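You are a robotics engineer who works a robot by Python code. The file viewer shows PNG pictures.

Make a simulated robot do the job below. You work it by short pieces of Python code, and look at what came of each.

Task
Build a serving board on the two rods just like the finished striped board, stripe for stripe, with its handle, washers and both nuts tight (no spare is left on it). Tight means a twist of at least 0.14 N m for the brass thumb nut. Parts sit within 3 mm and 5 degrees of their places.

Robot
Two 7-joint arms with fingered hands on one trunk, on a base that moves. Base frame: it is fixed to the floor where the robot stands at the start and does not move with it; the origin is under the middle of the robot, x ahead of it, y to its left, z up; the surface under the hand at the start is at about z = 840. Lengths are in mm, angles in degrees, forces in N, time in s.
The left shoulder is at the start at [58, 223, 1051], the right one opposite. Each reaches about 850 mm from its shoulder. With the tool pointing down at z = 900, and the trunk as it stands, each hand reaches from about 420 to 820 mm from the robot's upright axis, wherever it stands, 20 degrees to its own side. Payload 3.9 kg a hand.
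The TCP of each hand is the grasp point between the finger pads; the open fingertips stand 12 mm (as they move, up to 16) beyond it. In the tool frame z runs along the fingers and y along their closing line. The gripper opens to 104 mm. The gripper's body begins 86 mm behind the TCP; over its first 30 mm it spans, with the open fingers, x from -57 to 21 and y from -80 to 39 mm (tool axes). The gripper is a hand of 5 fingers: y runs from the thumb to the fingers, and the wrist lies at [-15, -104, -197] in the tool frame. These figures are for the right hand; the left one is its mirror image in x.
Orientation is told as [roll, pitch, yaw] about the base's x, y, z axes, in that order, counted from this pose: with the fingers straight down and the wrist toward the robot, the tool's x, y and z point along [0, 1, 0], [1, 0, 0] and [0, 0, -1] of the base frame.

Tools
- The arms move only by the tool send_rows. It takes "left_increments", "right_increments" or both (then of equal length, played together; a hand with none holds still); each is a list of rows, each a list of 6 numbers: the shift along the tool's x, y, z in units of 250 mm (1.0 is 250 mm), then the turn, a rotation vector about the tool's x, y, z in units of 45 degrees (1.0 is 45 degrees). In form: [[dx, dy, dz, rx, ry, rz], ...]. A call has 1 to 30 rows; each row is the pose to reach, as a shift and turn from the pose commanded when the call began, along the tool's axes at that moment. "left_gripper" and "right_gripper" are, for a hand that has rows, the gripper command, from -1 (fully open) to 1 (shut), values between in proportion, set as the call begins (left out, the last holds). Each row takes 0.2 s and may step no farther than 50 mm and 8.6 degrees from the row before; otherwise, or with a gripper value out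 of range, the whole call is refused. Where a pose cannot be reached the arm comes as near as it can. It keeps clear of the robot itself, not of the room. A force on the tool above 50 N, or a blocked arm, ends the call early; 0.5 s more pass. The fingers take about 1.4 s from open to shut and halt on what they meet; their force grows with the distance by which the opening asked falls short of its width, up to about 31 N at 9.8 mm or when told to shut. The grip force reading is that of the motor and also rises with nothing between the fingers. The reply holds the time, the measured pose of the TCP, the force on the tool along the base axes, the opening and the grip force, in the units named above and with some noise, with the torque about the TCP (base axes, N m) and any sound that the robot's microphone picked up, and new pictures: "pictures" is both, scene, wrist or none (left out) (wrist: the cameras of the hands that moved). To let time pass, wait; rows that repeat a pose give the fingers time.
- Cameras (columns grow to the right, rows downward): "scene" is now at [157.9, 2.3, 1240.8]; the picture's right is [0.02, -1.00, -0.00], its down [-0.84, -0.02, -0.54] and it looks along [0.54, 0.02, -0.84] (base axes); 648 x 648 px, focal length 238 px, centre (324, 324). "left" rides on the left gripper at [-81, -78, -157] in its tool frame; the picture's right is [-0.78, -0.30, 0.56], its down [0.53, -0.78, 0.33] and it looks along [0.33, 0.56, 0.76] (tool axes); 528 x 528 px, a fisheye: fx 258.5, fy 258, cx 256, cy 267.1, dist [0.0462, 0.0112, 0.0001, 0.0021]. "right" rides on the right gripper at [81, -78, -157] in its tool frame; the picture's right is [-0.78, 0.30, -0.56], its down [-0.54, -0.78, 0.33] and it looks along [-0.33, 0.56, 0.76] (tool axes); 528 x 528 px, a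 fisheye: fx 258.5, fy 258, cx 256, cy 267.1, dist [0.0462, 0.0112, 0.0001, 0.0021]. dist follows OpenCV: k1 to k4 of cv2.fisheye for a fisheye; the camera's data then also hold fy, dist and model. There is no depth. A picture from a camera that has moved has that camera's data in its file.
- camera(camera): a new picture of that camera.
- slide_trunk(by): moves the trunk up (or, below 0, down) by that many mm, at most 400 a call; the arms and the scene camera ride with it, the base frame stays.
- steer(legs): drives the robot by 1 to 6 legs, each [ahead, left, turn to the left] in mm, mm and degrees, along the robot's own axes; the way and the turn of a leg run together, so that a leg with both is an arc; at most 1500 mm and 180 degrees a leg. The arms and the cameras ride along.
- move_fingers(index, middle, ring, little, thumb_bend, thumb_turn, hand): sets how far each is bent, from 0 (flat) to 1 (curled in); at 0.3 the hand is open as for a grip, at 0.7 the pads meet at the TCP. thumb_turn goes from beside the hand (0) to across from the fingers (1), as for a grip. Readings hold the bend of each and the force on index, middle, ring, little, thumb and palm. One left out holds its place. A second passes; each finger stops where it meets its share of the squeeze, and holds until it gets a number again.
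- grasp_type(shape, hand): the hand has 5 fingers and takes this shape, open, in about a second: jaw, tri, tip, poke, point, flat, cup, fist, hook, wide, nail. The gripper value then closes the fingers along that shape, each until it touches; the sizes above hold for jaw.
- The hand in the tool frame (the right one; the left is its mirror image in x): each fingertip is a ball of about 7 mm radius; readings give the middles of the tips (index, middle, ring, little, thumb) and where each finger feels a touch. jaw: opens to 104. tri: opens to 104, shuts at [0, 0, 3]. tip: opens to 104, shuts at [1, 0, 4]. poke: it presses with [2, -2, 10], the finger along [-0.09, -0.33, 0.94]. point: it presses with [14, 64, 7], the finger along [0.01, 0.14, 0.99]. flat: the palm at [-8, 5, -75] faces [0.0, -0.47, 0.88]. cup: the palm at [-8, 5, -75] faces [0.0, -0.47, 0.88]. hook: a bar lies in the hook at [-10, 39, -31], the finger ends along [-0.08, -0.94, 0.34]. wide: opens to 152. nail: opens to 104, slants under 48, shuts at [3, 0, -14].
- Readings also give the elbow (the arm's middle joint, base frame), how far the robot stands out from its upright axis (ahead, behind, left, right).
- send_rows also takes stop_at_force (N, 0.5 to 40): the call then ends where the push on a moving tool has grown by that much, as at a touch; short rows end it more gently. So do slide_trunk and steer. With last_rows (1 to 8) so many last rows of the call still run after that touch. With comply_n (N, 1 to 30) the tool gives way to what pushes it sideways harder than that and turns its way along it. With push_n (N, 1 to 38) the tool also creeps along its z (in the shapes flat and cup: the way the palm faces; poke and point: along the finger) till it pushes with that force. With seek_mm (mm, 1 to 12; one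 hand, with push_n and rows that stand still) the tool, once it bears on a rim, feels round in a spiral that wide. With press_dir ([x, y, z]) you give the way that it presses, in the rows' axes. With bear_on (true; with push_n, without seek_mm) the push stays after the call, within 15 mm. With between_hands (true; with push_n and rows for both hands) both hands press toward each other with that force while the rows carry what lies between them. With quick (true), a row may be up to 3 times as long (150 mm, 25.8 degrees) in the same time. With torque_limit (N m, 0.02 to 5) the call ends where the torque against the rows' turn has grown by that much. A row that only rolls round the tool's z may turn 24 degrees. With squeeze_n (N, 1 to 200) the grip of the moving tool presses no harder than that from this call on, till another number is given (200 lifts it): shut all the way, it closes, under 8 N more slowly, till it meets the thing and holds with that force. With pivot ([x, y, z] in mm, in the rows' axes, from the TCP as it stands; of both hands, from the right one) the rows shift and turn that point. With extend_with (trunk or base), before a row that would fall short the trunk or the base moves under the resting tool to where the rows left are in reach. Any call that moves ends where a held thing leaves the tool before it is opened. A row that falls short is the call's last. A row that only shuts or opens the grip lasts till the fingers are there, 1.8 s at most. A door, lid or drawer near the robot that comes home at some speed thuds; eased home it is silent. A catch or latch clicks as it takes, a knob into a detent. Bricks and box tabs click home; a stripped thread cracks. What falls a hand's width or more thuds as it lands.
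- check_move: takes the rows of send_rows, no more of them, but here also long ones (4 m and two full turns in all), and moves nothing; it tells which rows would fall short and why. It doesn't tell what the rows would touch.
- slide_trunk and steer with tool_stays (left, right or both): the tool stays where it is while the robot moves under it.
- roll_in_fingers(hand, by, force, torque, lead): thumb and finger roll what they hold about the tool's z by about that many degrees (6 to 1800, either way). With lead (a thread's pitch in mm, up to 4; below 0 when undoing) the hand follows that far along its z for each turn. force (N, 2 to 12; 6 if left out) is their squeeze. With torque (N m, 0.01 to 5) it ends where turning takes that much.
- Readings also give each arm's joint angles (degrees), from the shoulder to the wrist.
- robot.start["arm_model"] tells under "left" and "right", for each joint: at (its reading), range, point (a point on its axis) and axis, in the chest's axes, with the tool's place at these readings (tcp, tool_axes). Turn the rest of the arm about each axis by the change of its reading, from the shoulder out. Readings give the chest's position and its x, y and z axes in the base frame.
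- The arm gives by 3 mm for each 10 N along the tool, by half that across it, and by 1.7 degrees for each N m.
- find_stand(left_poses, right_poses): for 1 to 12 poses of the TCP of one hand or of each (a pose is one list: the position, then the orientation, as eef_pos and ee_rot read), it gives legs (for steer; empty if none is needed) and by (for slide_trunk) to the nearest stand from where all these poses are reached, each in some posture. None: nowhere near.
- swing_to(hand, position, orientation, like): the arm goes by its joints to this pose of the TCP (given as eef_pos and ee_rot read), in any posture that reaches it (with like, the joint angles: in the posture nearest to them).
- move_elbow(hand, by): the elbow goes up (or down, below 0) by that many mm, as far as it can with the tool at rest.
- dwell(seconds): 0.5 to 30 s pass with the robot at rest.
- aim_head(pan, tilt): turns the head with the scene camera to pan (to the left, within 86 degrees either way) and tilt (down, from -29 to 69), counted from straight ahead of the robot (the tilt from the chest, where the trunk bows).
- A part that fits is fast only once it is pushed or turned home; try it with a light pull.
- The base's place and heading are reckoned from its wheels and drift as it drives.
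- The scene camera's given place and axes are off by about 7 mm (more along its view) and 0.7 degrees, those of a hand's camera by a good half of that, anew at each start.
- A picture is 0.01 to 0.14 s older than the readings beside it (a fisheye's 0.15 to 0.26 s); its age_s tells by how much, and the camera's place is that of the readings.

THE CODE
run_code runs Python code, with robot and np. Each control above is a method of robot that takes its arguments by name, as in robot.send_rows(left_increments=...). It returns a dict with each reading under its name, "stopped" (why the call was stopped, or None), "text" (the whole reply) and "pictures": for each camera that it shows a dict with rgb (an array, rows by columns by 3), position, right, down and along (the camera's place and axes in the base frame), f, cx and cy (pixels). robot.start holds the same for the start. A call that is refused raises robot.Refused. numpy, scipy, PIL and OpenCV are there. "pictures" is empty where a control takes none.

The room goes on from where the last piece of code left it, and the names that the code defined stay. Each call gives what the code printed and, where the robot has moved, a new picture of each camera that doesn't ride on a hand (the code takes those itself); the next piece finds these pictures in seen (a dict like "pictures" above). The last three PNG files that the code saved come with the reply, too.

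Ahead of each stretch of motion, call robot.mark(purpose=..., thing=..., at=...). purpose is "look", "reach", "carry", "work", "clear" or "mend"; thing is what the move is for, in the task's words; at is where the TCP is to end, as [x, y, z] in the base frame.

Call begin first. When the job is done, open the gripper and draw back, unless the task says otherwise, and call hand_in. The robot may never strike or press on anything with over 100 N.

Request:
begin()

```text
The code runs in /workdir/runs/start0.
time: 0.0
left_eef_pos: [404.5, 248.5, 1133.1]
left_ee_rot: [0.0, 0.0, 0.0]
left_wrist_force: [-0.2, 0.1, -0.5]
left_torque: [0.01, 0.03, -0.02]
left_gripper_width: 103.5
left_gripper_force: 0.0
left_shape: jaw
left_bend: [0.3, 0.3, 0.3, 0.3, 0.3, 0.97]
left_finger forces: [0.0, 0.1, 0.1, 0.1, 0.0, 0.0]
left_fingertips: [[-5.8, 57.4, 3.1], [11.2, 59.0, 3.8], [28.6, 60.3, 0.2], [42.5, 56.1, -18.6], [-0.3, -59.5, 1.7]]
left_joint angles: [118.8, 55.0, -52.0, 115.2, 90.4, -115.2, 57.0]
left_elbow: [242.0, 481.2, 1127.0]
right_eef_pos: [512.3, -222.5, 1106.9]
right_ee_rot: [-0.1, 0.1, 0.0]
right_wrist_force: [-0.6, -0.1, -0.3]
right_torque: [-0.02, 0.0, 0.0]
right_gripper_width: 103.6
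right_gripper_force: 0.0
right_shape: jaw
right_bend: [0.3, 0.3, 0.3, 0.3, 0.3, 0.97]
right_finger forces: [0.1, 0.0, 0.0, 0.1, 0.0, 0.1]
right_fingertips: [[5.9, 58.0, 3.7], [-10.4, 59.7, 4.1], [-28.0, 58.9, -0.5], [-43.5, 56.6, -19.5], [0.1, -59.2, 1.8]]
right_joint angles: [105.7, 41.5, -47.5, 101.0, -110.0, 113.3, -133.3]
right_elbow: [308.9, -431.0, 1090.1]
trunk travel left (down, up): [-175.0, 216.0]
robot x, y, heading: [-3.0, 2.6, 0.2]
stands out: [589.0, 424.0, 561.0, 509.0]
chest position: [20.0, -0.2, 1057.2]
chest axes: [[0.9857, 0.0, -0.1682], [0.0, 1.0, -0.0002], [0.1682, 0.0002, 0.9857]]
head pan, tilt: [1.4, 47.4]
at 0 s; pictures: scene
```

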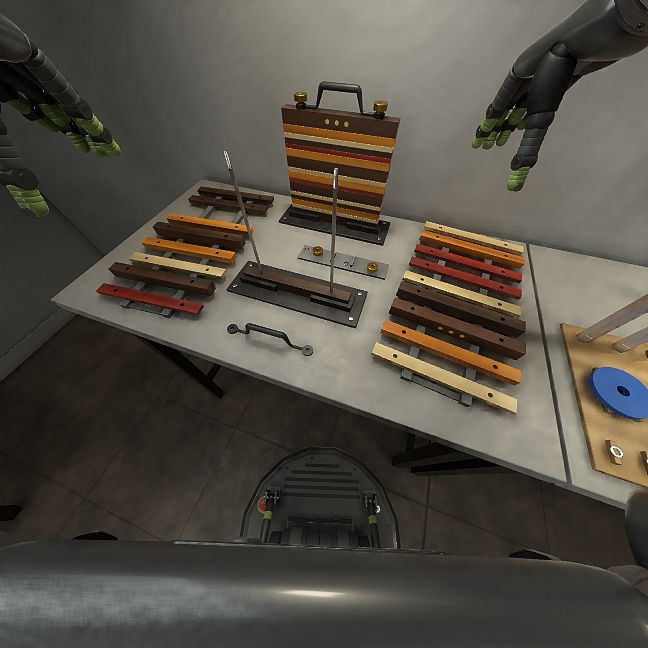

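```python
import numpy as np, cv2, json
from PIL import Image
print(robot.start.keys())
print(robot.start['arm_model'])
r=robot.camera(camera='scene')
print(r.keys())
p=r['pictures']['scene']
print({k:v for k,v in p.items() if k!='rgb'})
S0=p
def save(img,name,scale=1,crop=None):
    im=Image.fromarray(np.asarray(img).astype(np.uint8))
    if crop: im=im.crop(crop)
    if scale!=1: im=im.resize((int(im.width*scale),int(im.height*scale)),Image.LANCZOS)
    im.save(name)
save(p['rgb'],'s0.png',3,(40,60,560,440))
L0=robot.camera(camera='left')['pictures']['left']
R0=robot.camera(camera='right')['pictures']['right']
print({k:v for k,v in L0.items() if k!='rgb'})
print({k:v for k,v in R0.items() if k!='rgb'})
save(L0['rgb'],'l0.png',2);save(R0['rgb'],'r0.png',2)
```

```text
dict_keys(['stopped', 'text', 'time', 'left_eef_pos', 'left_ee_rot', 'left_wrist_force', 'left_torque', 'left_gripper_width', 'left_gripper_force', 'left_shape', 'left_bend', 'left_finger forces', 'left_fingertips', 'left_joint angles', 'left_elbow', 'right_eef_pos', 'right_ee_rot', 'right_wrist_force', 'right_torque', 'right_gripper_width', 'right_gripper_force', 'right_shape', 'right_bend', 'right_finger forces', 'right_fingertips', 'right_joint angles', 'right_elbow', 'trunk travel left (down, up)', 'robot x, y, heading', 'stands out', 'chest position', 'chest axes', 'head pan, tilt', 'pictures', 'arm_model'])
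{'left': {'at': [118.79, 54.98, -52.0, 115.23, 90.37, -115.22, 56.97], 'range': [[-66.0, 170.0], [-23.0, 147.0], [-147.0, 147.0], [2.0, 144.0], [-164.0, 164.0], [-115.0, 115.0], [-172.0, 172.0]], 'point': [[38.1, 153.3, 0.4], [38.1, 222.8, 0.5], [87.5, 303.3, 27.7], [208.1, 482.0, 108.4], [222.1, 419.6, 183.7], [227.9, 263.6, 317.6], [267.9, 263.7, 279.9]], 'axis': [[0.0, -1.0, -0.0002], [-0.4831, -0.0002, 0.8755], [-0.5025, -0.8189, -0.2775], [0.8221, -0.3532, -0.4465], [-0.028, 0.7583, -0.6513], [-0.574, -0.5456, -0.6106], [-0.7285, -0.0004, 0.6851]], 'slides': [False, False, False, False, False, False, False], 'tcp': [364.3, 248.7, 140.9], 'tool_axes': [[-0.0008, 1.0, -0.0002], [0.9855, 0.0008, 0.1695], [0.1695, -0.0001, -0.9855]]}, 'right': {'at': [105.66, 41.54, -47.55, 101.01, -110.05, 113.25, -133.3], 'range': [[-66.0, 170.0], [-23.0, 147.0], [-147.0, 147.0], [2.0, 144.0], [-164.0, 164.0], [-115.0, 115.0], [-172.0, 172.0]], 'point': [[38.1, -153.8, 0.4], [38.1, -223.3, 0.3], [108.9, -288.5, 20.3], [279.9, -429.5, 82.5], [309.1, -375.7, 160.1], [338.9, -238.3, 310.1], [378.9, -238.2, 272.4]], 'axis': [[0.0, -1.0, -0.0002], [0.2715, 0.0002, -0.9624], [0.7204, -0.6632, 0.2031], [-0.6311, -0.5054, 0.5884], [0.1448, 0.6685, 0.7294], [-0.4995, 0.6857, -0.5294], [0.7276, 0.0004, -0.686]], 'slides': [False, False, False, False, False, False, False], 'tcp': [475.0, -223.2, 133.2], 'tool_axes': [[-0.0004, 1.0, 0.0003], [0.9857, 0.0003, 0.1682], [0.1682, 0.0003, -0.9857]]}}
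dict_keys(['stopped', 'text', 'taken', 'pictures'])
{'position': array([ 157.9,    2.3, 1240.8]), 'right': array([ 0.0239, -0.9997, -0.0038]), 'down': array([-0.8394, -0.018 , -0.5432]), 'along': array([ 0.5429,  0.0162, -0.8396]), 'f': 237.7, 'cx': 324.0, 'cy': 324.0, 'age_s': 0.041}
{'position': array([ 326.6,  167.5, 1291.4]), 'right': array([-0.2951, -0.7772, -0.5558]), 'down': array([-0.7772,  0.5336, -0.3336]), 'along': array([ 0.5559,  0.3336, -0.7615]), 'f': 258.5, 'cx': 256.0, 'cy': 267.1, 'fy': 258.0, 'dist': array([0.0462, 0.0112, 0.0001, 0.0021]), 'model': 'fisheye', 'age_s': 0.192}
{'position': array([ 436.5, -141.5, 1265.5]), 'right': array([ 0.2979, -0.7767,  0.5549]), 'down': array([-0.7766, -0.5352, -0.3322]), 'along': array([ 0.555 , -0.332 , -0.7627]), 'f': 258.5, 'cx': 256.0, 'cy': 267.1, 'fy': 258.0, 'dist': array([0.0462, 0.0112, 0.0001, 0.0021]), 'model': 'fisheye', 'age_s': 0.227}
at 0 s; pictures: s0.png, l0.png, r0.png
```

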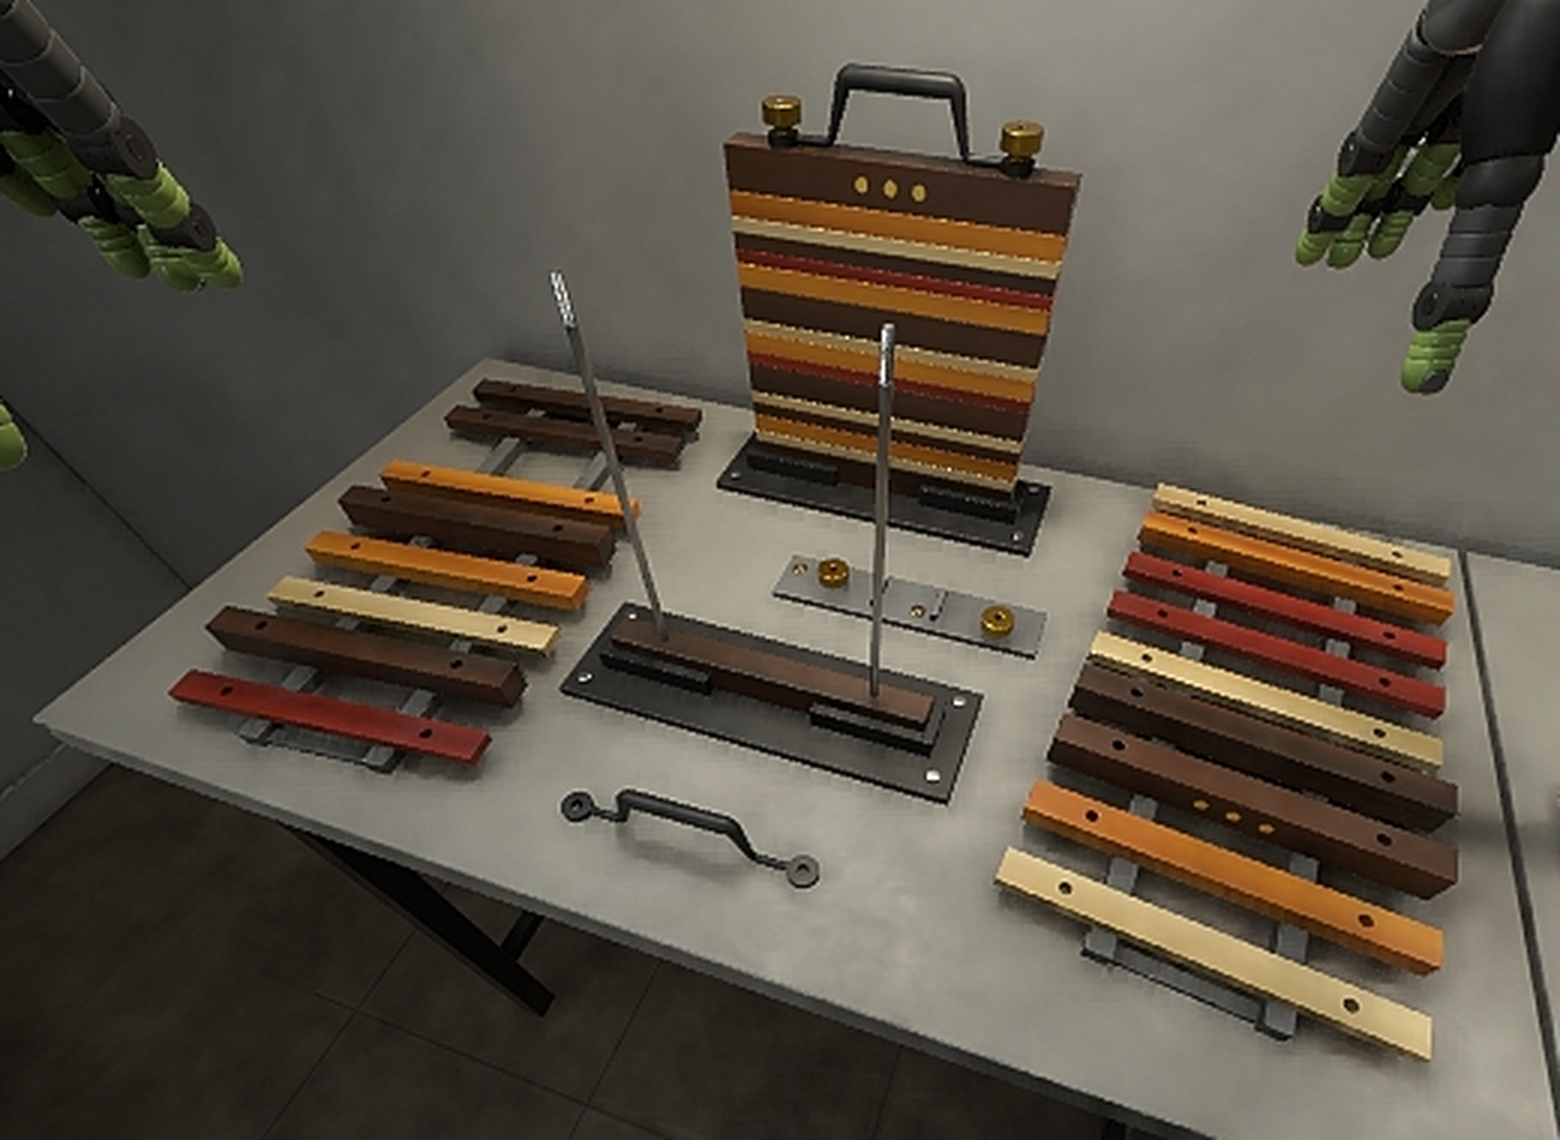

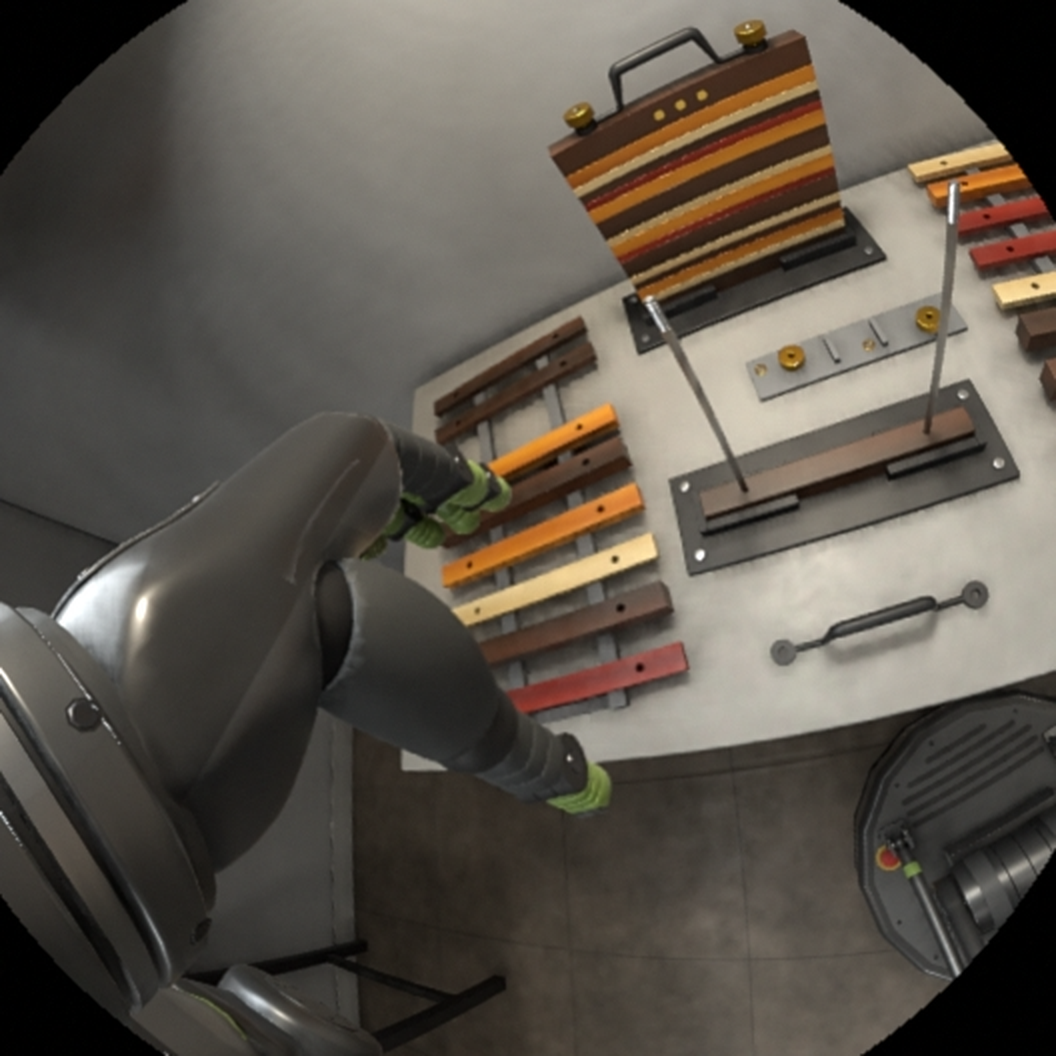

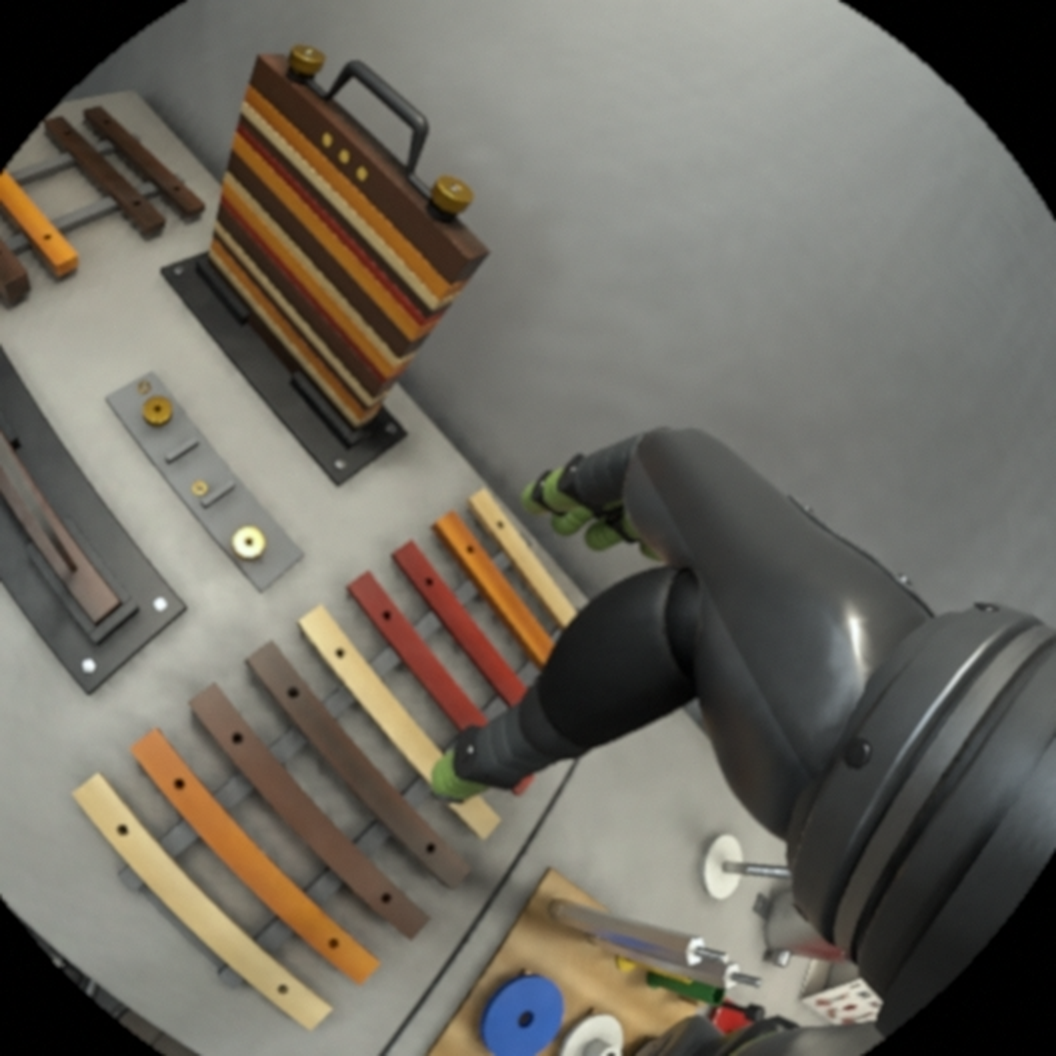

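```python
def shot(cam,n=1):
    ps=[robot.camera(camera=cam)['pictures'][cam] for i in range(n)]
    p=dict(ps[-1]); p['rgb']=np.mean([q['rgb'].astype(float) for q in ps],0)
    return p
S0=shot('scene',6);L0=shot('left',6);R0=shot('right',6)
def save(img,name,scale=1,crop=None,gain=1.0,gamma=1.0):
    a=np.clip(np.asarray(img,float)*gain/255,0,1)**gamma*255
    im=Image.fromarray(a.astype(np.uint8))
    if crop: im=im.crop(crop)
    if scale!=1: im=im.resize((int(im.width*scale),int(im.height*scale)),Image.BICUBIC)
    im.save(name)
save(S0['rgb'],'a.png',7,(265,70,415,255),gamma=0.8)
save(L0['rgb'],'b.png',6,(265,0,455,185),gamma=0.8)
save(R0['rgb'],'c.png',5,(70,10,260,250),gamma=0.8)
```

```text
at 0 s; pictures: a.png, b.png, c.png
```

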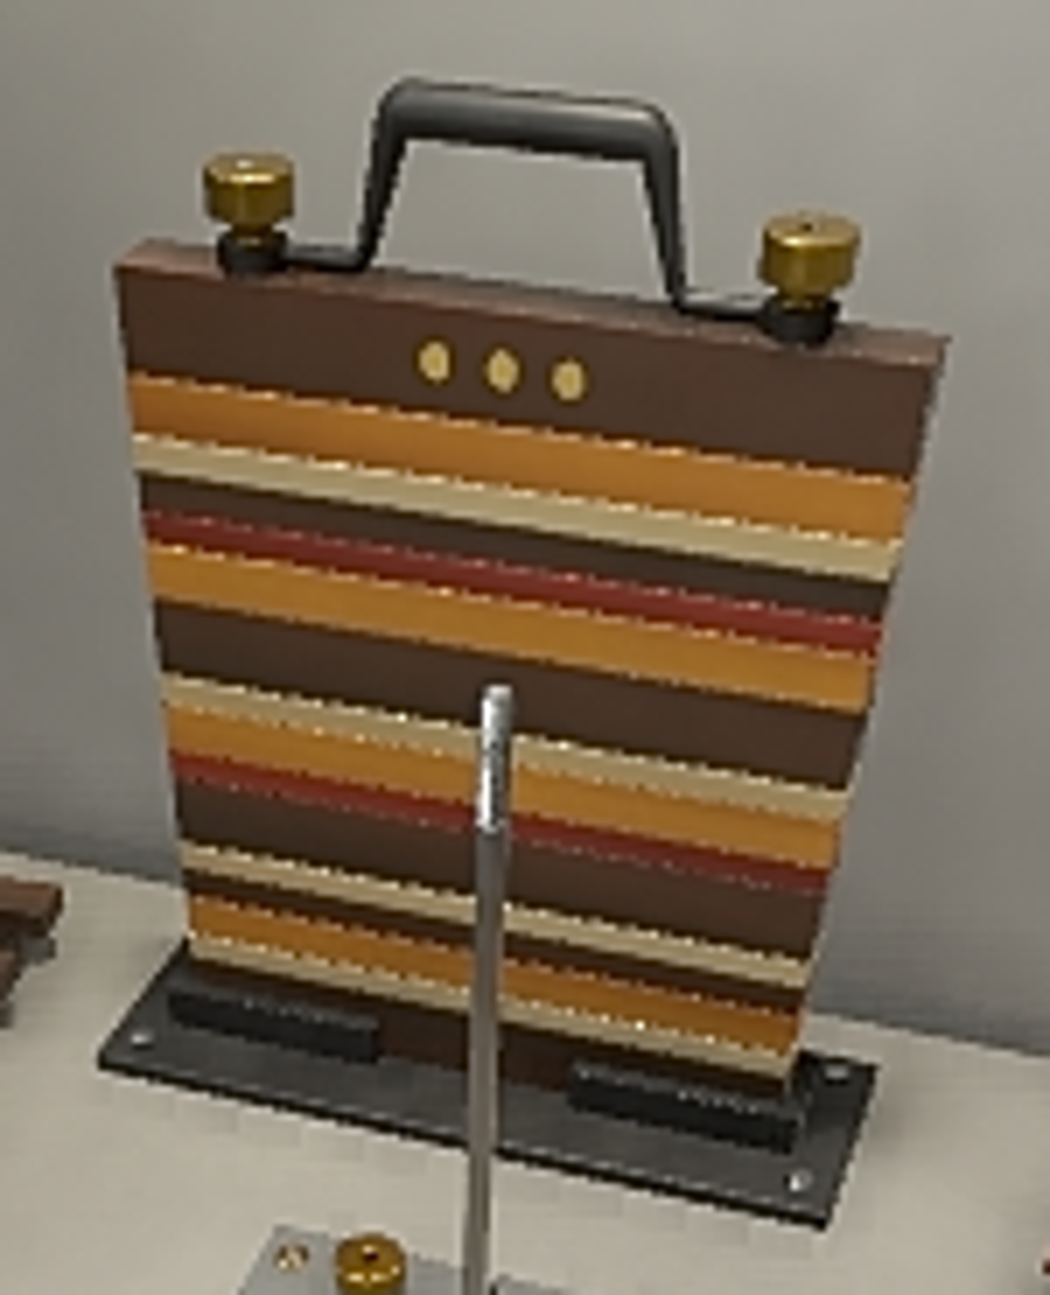

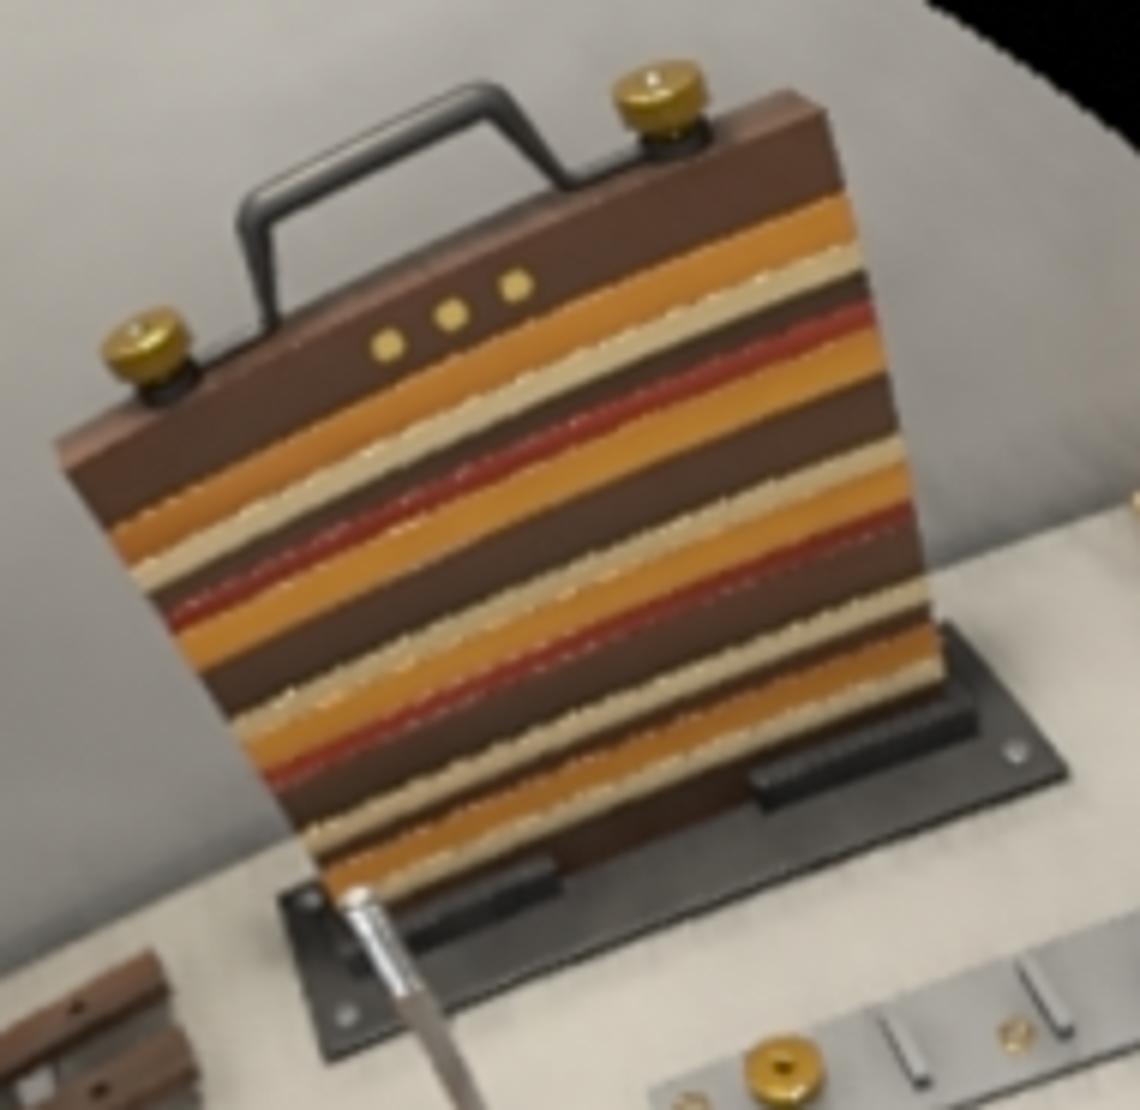

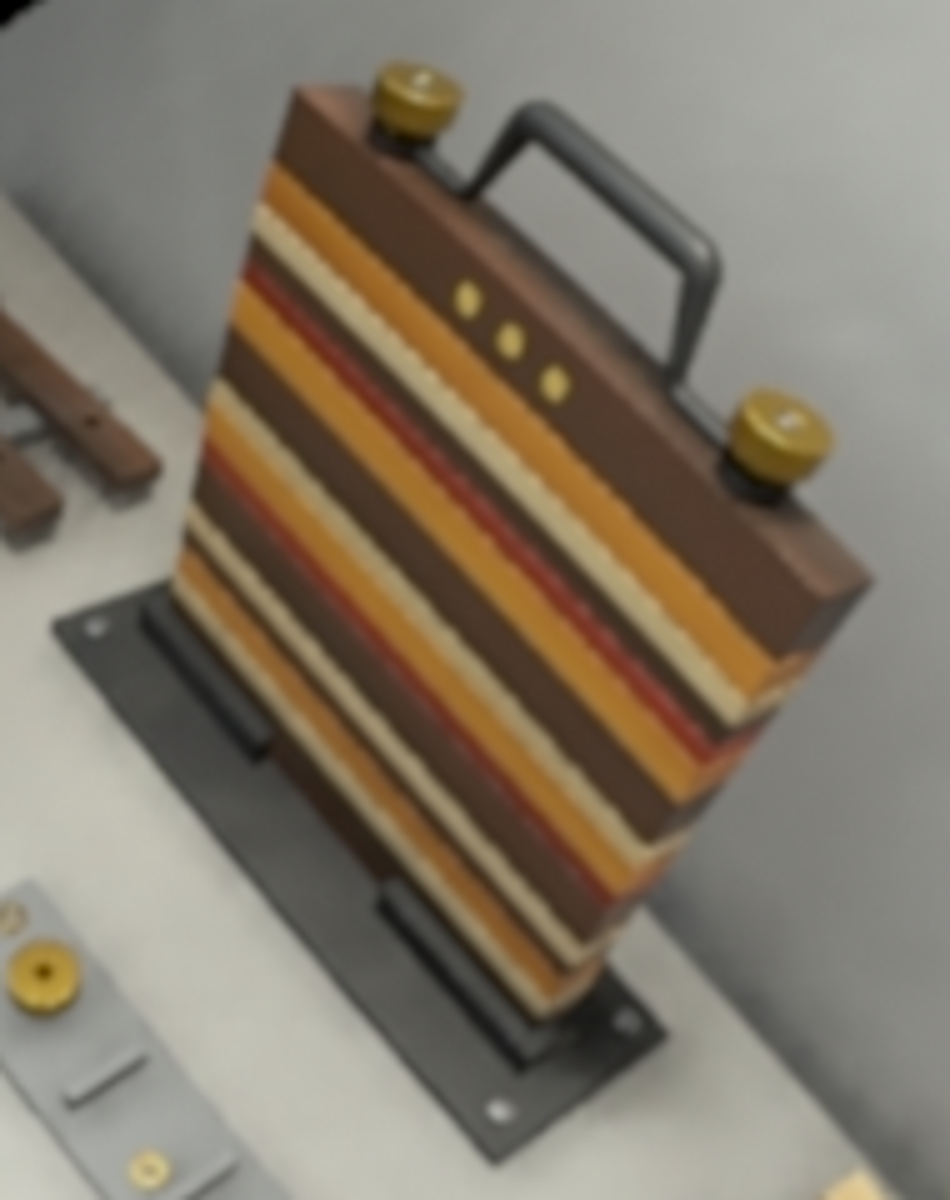

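```python
save(S0['rgb'],'a.png',7,(85,175,285,330),gamma=0.8)
save(S0['rgb'],'b.png',7,(360,210,540,425),gamma=0.8)
save(S0['rgb'],'c.png',7,(215,225,400,365),gamma=0.8)
```

```text
at 0 s; pictures: a.png, b.png, c.png
```

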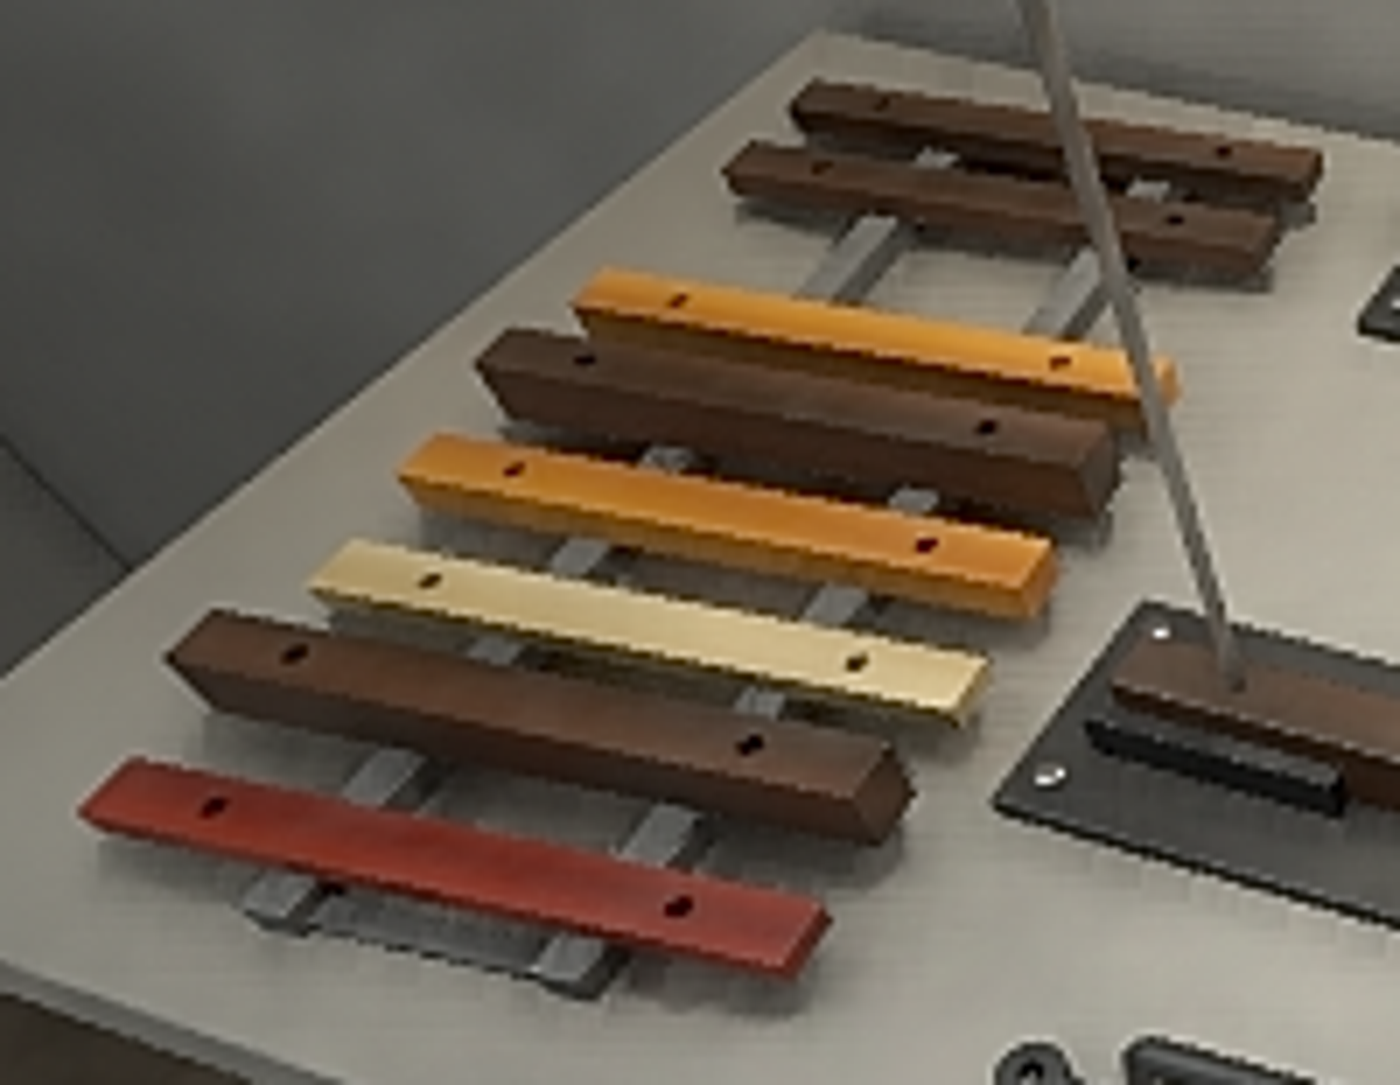

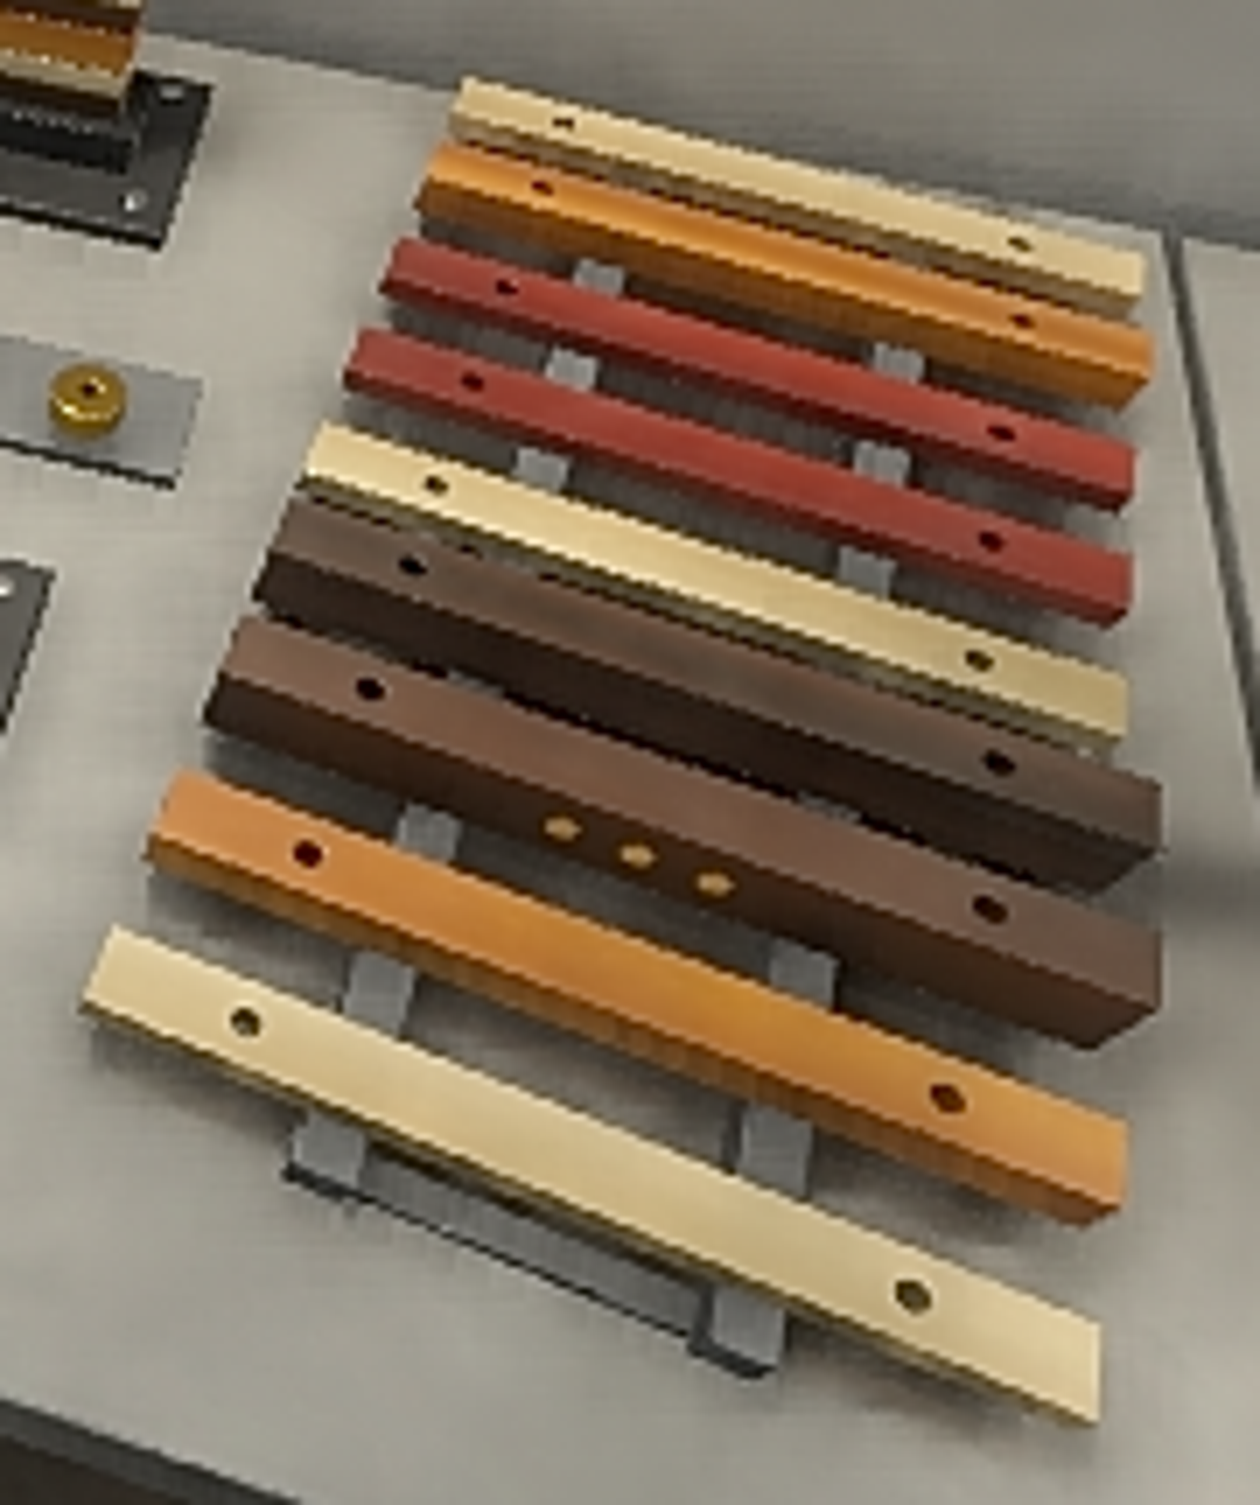

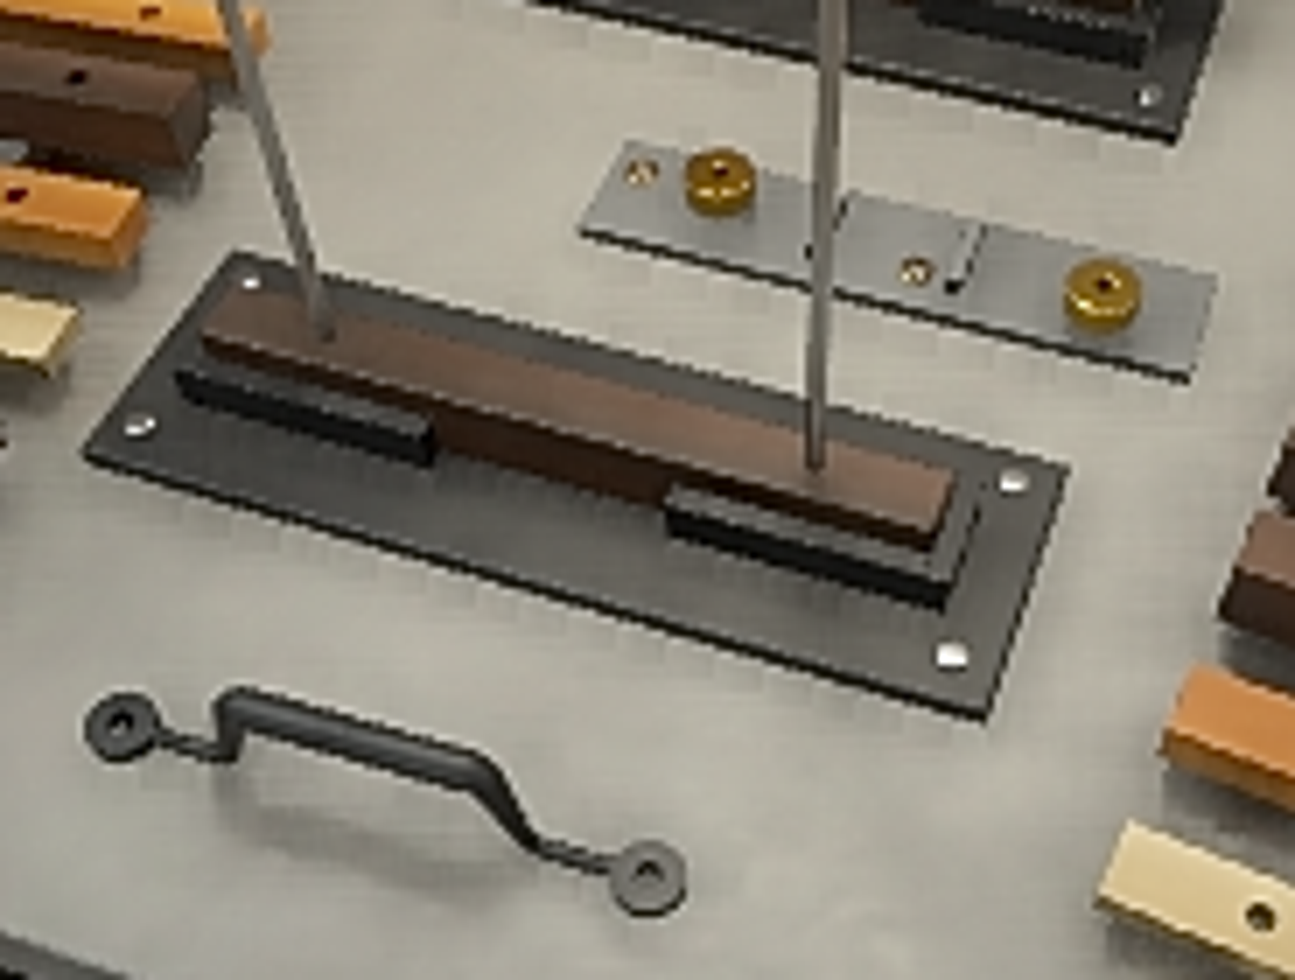

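```python
save(L0['rgb'],'a.png',7,(325,130,520,345),gamma=0.9)
save(R0['rgb'],'b.png',8,(0,170,170,355),gamma=0.9)
save(L0['rgb'],'c.png',7,(200,145,355,365),gamma=0.9)
```

```text
at 0 s; pictures: a.png, b.png, c.png
```

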